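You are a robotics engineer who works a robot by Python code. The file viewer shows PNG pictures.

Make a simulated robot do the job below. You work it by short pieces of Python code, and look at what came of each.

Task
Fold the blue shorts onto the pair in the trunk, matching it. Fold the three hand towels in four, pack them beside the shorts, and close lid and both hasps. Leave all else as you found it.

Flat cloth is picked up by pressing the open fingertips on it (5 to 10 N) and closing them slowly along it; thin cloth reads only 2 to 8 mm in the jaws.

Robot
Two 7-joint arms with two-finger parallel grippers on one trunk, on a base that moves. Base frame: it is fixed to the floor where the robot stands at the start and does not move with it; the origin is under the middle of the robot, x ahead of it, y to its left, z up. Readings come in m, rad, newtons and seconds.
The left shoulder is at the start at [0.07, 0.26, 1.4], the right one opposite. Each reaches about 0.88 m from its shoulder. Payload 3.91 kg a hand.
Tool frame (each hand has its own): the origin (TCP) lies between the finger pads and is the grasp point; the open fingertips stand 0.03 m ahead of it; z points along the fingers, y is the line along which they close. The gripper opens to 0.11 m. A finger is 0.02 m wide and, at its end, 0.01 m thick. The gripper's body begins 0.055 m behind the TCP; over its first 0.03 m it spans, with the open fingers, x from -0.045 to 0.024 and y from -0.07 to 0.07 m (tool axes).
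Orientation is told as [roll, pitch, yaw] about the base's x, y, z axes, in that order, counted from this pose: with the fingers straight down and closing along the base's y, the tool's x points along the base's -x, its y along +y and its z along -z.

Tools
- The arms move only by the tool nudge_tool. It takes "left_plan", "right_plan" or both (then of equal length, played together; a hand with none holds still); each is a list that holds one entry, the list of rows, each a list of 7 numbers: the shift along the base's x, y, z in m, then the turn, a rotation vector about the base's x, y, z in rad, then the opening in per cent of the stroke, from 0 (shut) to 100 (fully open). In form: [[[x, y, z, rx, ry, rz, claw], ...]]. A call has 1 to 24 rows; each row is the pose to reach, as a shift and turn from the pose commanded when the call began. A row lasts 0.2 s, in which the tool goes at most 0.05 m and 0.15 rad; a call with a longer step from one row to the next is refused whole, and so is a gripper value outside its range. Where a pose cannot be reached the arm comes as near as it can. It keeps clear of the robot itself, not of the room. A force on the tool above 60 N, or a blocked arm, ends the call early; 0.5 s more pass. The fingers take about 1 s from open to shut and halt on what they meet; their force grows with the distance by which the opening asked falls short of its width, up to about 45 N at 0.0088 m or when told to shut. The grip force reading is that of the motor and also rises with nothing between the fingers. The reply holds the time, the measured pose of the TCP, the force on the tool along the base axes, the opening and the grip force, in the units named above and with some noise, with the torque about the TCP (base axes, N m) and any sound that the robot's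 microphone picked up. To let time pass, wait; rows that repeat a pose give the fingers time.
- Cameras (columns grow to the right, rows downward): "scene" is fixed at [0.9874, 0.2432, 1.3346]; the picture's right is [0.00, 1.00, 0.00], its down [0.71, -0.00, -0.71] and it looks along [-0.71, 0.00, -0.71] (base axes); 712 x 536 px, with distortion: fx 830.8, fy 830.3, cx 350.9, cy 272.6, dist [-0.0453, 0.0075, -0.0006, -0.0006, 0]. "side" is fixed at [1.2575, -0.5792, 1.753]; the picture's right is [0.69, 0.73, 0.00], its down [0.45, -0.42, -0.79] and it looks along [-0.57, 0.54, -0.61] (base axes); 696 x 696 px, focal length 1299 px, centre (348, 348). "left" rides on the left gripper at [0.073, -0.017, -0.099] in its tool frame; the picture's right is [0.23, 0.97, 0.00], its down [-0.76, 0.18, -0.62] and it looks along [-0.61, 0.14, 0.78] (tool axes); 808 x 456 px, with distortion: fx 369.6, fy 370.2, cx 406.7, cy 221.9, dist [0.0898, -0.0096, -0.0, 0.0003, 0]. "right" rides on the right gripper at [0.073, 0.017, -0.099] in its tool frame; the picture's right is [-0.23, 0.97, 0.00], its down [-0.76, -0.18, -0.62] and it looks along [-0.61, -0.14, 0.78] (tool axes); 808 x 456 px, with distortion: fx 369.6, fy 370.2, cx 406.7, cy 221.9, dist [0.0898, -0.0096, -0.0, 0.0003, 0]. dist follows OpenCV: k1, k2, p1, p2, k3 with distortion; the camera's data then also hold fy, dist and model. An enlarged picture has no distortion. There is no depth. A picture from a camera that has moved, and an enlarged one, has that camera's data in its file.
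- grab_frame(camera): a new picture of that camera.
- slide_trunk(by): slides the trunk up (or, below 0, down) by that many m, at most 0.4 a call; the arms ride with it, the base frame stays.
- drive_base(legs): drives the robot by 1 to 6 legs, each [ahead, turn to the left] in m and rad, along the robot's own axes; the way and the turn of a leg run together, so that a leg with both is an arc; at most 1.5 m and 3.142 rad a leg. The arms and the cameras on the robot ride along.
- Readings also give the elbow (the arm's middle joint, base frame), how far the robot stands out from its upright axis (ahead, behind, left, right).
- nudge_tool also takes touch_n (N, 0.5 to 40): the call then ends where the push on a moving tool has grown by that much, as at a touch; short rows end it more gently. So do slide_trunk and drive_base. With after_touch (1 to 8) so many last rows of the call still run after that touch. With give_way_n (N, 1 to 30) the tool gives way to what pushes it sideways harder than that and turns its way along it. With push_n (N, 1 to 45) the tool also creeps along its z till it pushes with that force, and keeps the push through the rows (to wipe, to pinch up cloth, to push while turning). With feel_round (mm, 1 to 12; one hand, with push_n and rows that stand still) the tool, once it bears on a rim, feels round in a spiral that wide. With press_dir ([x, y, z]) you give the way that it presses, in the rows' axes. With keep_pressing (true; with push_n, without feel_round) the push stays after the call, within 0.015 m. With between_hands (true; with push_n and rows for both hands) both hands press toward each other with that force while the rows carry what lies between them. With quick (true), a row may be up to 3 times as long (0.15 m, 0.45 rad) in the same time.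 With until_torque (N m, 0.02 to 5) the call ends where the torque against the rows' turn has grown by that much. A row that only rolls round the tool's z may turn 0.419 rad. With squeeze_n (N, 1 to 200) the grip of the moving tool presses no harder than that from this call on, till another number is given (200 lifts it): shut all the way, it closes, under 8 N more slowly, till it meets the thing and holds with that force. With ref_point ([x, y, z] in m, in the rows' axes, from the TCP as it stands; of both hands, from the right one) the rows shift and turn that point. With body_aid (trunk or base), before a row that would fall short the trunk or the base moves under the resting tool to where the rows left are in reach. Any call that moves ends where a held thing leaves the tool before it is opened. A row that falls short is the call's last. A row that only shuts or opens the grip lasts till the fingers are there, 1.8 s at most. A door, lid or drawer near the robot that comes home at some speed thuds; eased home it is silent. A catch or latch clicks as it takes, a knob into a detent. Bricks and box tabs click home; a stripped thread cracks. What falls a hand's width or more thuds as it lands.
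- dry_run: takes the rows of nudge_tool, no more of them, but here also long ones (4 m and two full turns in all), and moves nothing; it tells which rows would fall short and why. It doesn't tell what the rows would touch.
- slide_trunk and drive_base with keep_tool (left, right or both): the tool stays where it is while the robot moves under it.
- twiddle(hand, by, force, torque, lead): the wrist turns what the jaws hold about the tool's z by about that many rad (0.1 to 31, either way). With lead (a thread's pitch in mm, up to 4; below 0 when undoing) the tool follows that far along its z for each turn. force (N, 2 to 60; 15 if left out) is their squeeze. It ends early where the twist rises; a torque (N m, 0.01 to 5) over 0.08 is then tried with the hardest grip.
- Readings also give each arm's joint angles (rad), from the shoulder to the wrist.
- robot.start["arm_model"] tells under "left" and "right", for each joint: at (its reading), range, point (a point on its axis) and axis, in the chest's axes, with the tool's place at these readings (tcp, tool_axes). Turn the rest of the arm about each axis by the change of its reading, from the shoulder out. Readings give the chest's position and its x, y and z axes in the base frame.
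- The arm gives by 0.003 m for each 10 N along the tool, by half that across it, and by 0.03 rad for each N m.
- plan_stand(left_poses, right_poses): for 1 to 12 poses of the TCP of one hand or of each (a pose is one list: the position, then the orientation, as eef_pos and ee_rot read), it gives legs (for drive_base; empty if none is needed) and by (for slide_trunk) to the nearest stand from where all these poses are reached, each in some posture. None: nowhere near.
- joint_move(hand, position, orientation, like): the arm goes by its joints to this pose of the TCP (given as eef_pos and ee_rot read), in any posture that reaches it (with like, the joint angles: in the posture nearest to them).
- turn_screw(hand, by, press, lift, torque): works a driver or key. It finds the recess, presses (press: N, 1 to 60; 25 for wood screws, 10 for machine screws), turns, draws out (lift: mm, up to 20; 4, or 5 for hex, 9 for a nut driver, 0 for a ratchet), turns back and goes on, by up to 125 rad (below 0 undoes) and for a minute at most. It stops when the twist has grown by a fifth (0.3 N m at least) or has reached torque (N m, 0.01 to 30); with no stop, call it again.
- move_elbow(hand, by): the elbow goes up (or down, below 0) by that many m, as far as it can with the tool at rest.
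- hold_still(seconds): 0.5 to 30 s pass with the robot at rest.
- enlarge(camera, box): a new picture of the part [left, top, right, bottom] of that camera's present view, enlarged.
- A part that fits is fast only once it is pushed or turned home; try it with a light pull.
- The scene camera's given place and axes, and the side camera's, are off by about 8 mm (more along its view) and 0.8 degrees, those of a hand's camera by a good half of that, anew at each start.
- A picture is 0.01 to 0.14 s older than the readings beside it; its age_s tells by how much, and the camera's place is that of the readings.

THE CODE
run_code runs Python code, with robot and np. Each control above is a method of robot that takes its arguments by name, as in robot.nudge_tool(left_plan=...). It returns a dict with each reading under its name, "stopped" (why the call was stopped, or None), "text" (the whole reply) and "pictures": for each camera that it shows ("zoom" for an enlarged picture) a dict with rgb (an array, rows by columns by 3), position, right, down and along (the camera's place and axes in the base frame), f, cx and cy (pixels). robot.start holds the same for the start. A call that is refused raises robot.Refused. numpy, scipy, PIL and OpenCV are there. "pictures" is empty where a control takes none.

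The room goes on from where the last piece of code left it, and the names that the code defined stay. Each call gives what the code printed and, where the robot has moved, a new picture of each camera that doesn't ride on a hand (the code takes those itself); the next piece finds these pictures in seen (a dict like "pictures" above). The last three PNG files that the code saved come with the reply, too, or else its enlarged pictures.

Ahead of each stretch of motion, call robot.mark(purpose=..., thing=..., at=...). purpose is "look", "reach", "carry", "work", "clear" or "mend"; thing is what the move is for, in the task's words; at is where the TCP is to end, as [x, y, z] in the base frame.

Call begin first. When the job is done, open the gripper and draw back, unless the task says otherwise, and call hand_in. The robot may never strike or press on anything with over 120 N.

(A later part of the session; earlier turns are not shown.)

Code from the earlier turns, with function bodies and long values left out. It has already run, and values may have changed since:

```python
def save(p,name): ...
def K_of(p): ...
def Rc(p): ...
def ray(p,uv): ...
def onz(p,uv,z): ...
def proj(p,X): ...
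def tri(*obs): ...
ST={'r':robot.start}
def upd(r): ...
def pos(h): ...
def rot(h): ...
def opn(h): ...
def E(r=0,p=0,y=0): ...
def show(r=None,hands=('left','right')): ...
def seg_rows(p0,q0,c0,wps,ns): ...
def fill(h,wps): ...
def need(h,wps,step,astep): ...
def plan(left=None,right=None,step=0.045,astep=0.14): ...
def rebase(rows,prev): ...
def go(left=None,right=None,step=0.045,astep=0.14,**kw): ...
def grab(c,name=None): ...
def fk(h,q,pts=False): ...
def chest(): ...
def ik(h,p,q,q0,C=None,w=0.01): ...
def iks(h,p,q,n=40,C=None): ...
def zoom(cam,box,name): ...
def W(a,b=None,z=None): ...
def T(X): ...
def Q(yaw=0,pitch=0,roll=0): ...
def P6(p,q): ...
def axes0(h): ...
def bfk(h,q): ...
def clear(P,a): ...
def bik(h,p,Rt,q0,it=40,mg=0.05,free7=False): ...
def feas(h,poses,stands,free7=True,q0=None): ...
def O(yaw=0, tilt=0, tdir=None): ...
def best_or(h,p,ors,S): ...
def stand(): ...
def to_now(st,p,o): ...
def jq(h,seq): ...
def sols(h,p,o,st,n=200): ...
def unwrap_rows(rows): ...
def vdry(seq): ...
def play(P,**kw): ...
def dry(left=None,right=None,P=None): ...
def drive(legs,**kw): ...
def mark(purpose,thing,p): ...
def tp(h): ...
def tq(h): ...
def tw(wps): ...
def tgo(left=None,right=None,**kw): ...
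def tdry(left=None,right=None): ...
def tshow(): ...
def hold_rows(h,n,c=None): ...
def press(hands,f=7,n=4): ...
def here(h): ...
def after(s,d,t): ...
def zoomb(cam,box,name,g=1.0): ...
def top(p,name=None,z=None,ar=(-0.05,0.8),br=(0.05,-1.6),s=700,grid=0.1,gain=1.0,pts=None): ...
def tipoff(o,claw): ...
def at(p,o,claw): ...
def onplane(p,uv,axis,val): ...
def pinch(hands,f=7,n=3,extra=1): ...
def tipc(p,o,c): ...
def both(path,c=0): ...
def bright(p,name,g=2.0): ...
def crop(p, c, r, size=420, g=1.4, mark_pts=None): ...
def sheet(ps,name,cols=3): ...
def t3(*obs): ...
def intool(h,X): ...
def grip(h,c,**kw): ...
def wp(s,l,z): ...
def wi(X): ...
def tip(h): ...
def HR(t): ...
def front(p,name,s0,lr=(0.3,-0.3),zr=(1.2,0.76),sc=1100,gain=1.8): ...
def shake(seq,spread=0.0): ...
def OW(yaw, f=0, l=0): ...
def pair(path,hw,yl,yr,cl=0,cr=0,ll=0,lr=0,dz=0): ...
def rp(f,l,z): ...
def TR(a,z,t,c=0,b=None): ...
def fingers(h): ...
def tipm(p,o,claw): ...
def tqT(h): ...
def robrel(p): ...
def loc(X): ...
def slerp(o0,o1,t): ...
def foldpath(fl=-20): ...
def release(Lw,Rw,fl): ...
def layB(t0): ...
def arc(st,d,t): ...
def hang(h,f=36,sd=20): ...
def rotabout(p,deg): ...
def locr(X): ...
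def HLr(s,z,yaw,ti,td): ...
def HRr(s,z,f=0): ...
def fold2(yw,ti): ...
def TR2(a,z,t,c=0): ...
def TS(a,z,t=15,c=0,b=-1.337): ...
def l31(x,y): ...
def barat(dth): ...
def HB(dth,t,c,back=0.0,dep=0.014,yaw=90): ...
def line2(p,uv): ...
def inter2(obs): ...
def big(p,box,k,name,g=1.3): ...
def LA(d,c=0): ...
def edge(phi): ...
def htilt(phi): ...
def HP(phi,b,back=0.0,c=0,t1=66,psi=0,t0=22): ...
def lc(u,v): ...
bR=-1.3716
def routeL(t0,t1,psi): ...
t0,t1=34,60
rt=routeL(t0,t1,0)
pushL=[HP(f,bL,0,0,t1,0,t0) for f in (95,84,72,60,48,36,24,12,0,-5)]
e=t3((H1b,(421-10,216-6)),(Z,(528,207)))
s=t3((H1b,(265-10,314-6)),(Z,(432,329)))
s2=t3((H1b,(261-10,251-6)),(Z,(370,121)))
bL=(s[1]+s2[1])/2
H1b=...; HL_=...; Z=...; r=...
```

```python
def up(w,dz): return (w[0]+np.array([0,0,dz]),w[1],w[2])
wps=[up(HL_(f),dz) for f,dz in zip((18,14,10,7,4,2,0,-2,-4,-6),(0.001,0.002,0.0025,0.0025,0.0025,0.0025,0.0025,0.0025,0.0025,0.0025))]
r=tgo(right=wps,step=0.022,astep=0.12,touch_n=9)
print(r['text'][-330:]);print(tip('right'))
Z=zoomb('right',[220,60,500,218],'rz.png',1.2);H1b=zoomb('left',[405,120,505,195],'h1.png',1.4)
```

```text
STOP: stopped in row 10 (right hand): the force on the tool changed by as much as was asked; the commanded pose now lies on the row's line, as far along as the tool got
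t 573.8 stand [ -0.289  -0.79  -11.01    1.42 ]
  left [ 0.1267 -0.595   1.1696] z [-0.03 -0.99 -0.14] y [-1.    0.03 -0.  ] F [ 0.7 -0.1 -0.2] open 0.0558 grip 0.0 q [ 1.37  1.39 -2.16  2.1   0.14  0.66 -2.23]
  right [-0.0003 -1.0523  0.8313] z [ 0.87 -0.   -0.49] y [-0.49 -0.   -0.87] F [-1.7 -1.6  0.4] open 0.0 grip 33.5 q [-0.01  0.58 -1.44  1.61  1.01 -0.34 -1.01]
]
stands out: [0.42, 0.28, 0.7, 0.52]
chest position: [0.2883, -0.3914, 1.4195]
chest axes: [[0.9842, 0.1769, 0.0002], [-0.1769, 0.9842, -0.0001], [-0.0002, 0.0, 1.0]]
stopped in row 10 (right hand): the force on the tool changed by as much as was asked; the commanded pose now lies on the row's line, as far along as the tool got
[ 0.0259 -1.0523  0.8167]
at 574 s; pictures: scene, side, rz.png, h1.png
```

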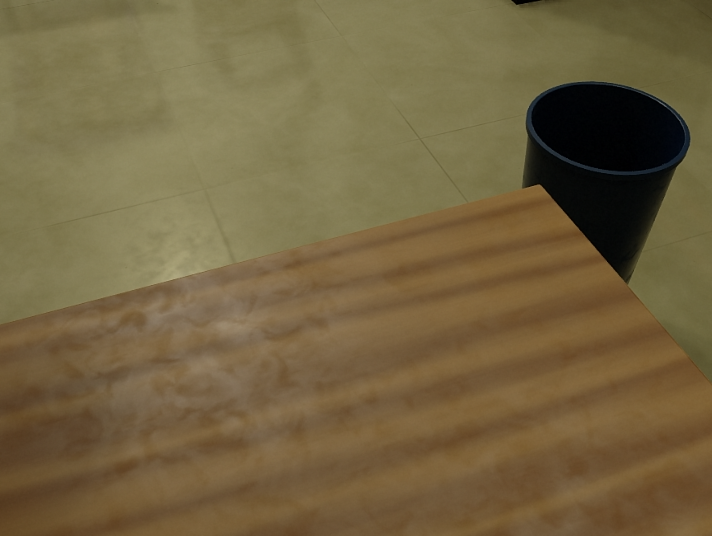

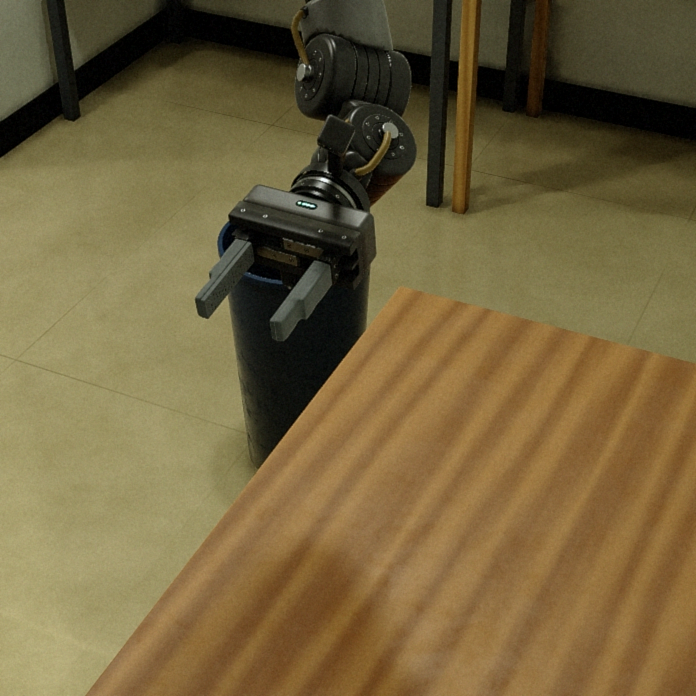

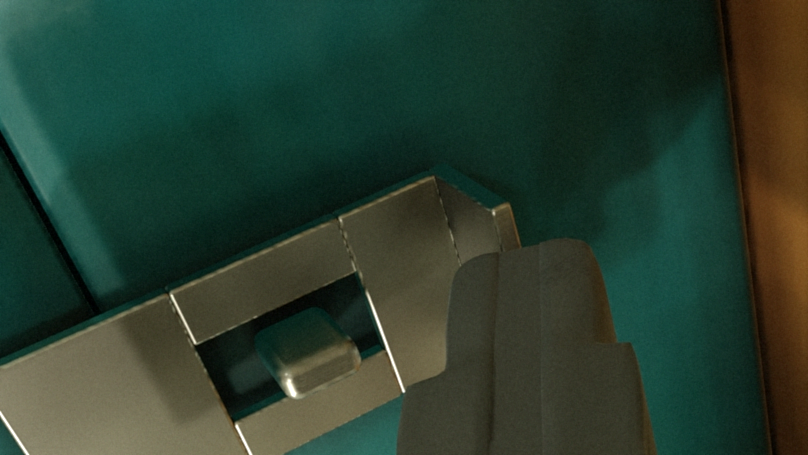

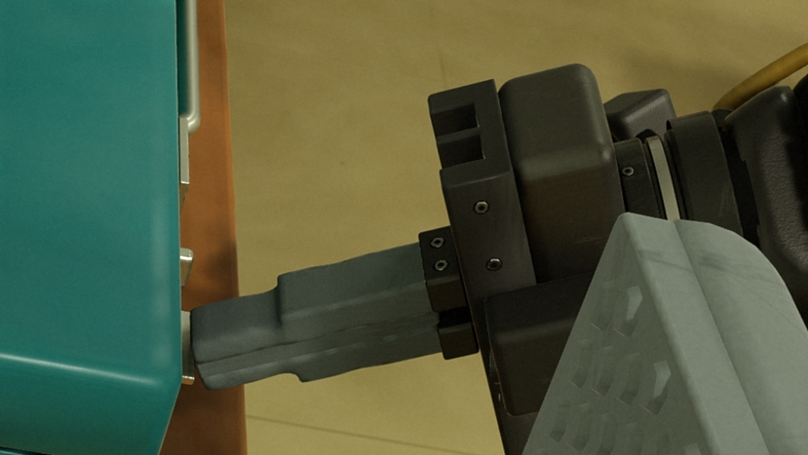

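```python
for nm,uv in [('slot start',(170,293)),('slot end',(340,218)),('tab foot',(436,178))]: print(nm,onplane(Z,np.array(uv,float),1,-1.0682))
back=[tipc((-0.015,-1.06,0.84),O(90,60,0),5),tipc((-0.06,-1.14,0.90),O(90,55,0),55),tipc((-0.085,-1.22,0.96),O(90,50,0),100)]
lo=[(tp('left'),tq('left'),c) for c in (55,80,100)]
r=tdry(right=back)
if 'every row' in r['text']:
    mark('clear','hasp',back[-1][0])
    r=tgo(left=lo,right=back,step=0.035,astep=0.12)
    Rn=grab('right','rn.png');Ln=grab('left','ln.png');Lz=zoomb('left',[380,40,500,200],'lz.png',1.4)
```

```text
slot start [ 0.0445 -1.0682  0.8582]
slot end [ 0.0444 -1.0682  0.8336]
tab foot [ 0.0436 -1.0682  0.8191]
every row is in reach
t 576.1 stand [ -0.289  -0.79  -11.023   1.419]
  left [ 0.1265 -0.5951  1.1692] z [-0.03 -0.99 -0.14] y [-1.    0.03 -0.  ] F [ 1.   0.1 -0.1] open 0.1098 grip 0.2 q [ 1.37  1.38 -2.16  2.1   0.15  0.67 -2.23]
  right [-0.1071 -1.2202  0.9797] z [ 0.77 -0.   -0.64] y [-0.64  0.   -0.77] F [ 0.6 -1.1 -0.9] open 0.1102 grip 0.1 q [-0.14  1.3  -1.48  2.25  1.01 -0.4  -0.91]
at 576 s; pictures: scene, side, rn.png, ln.png, lz.png
```

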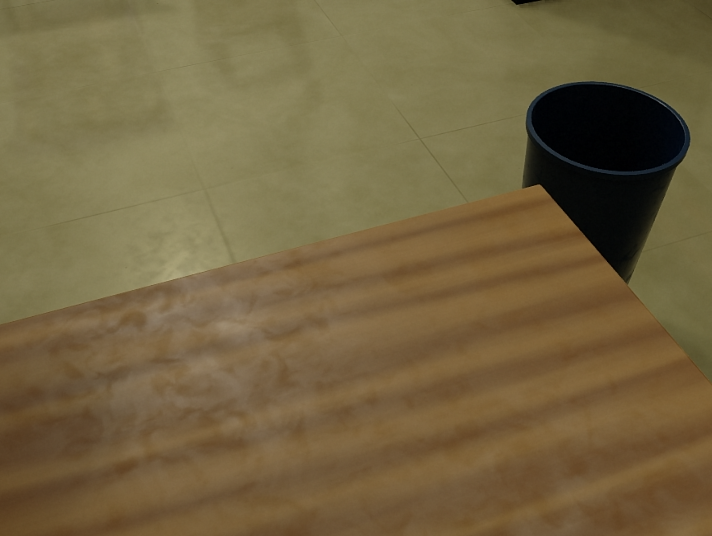

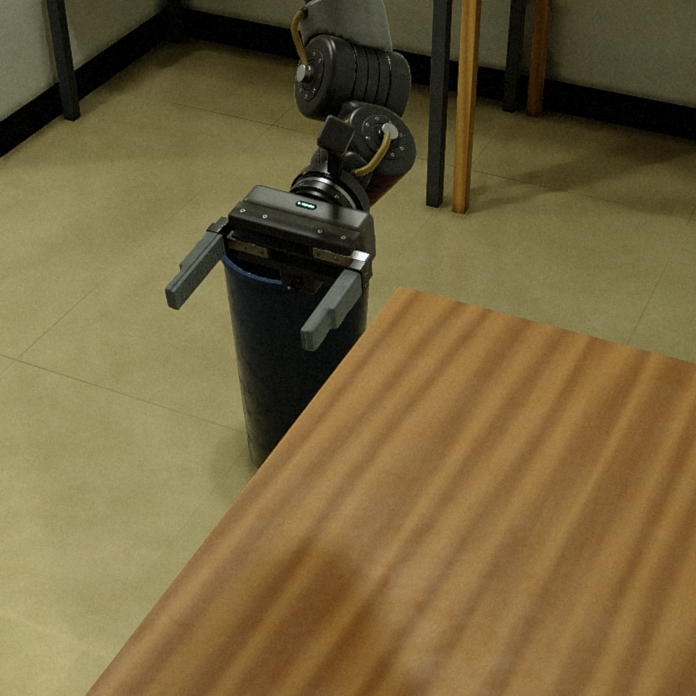

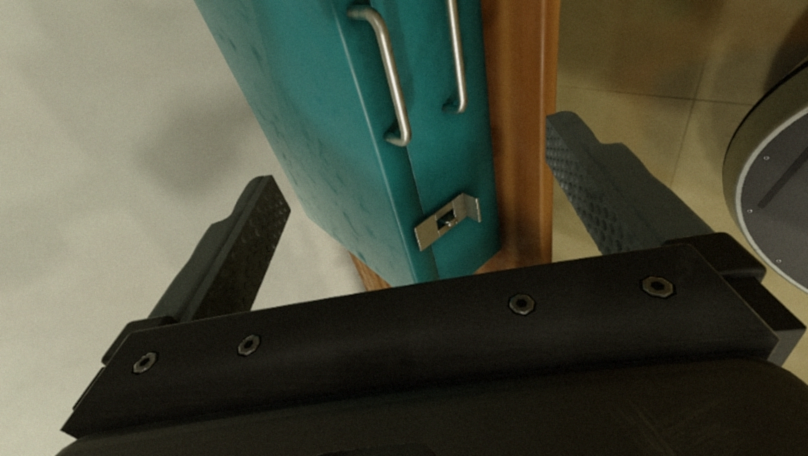

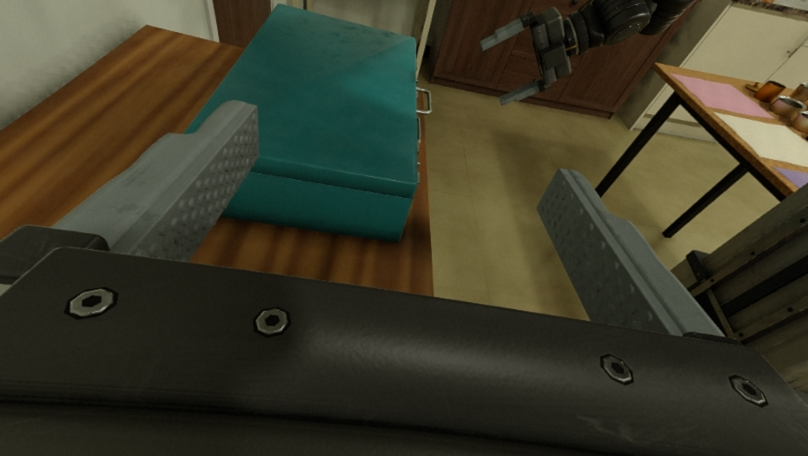

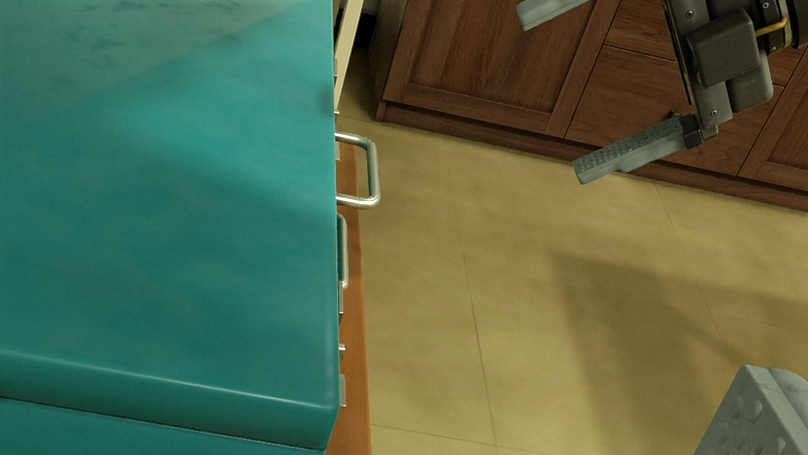

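Request:
hand_in()

```text
Handed in.
```

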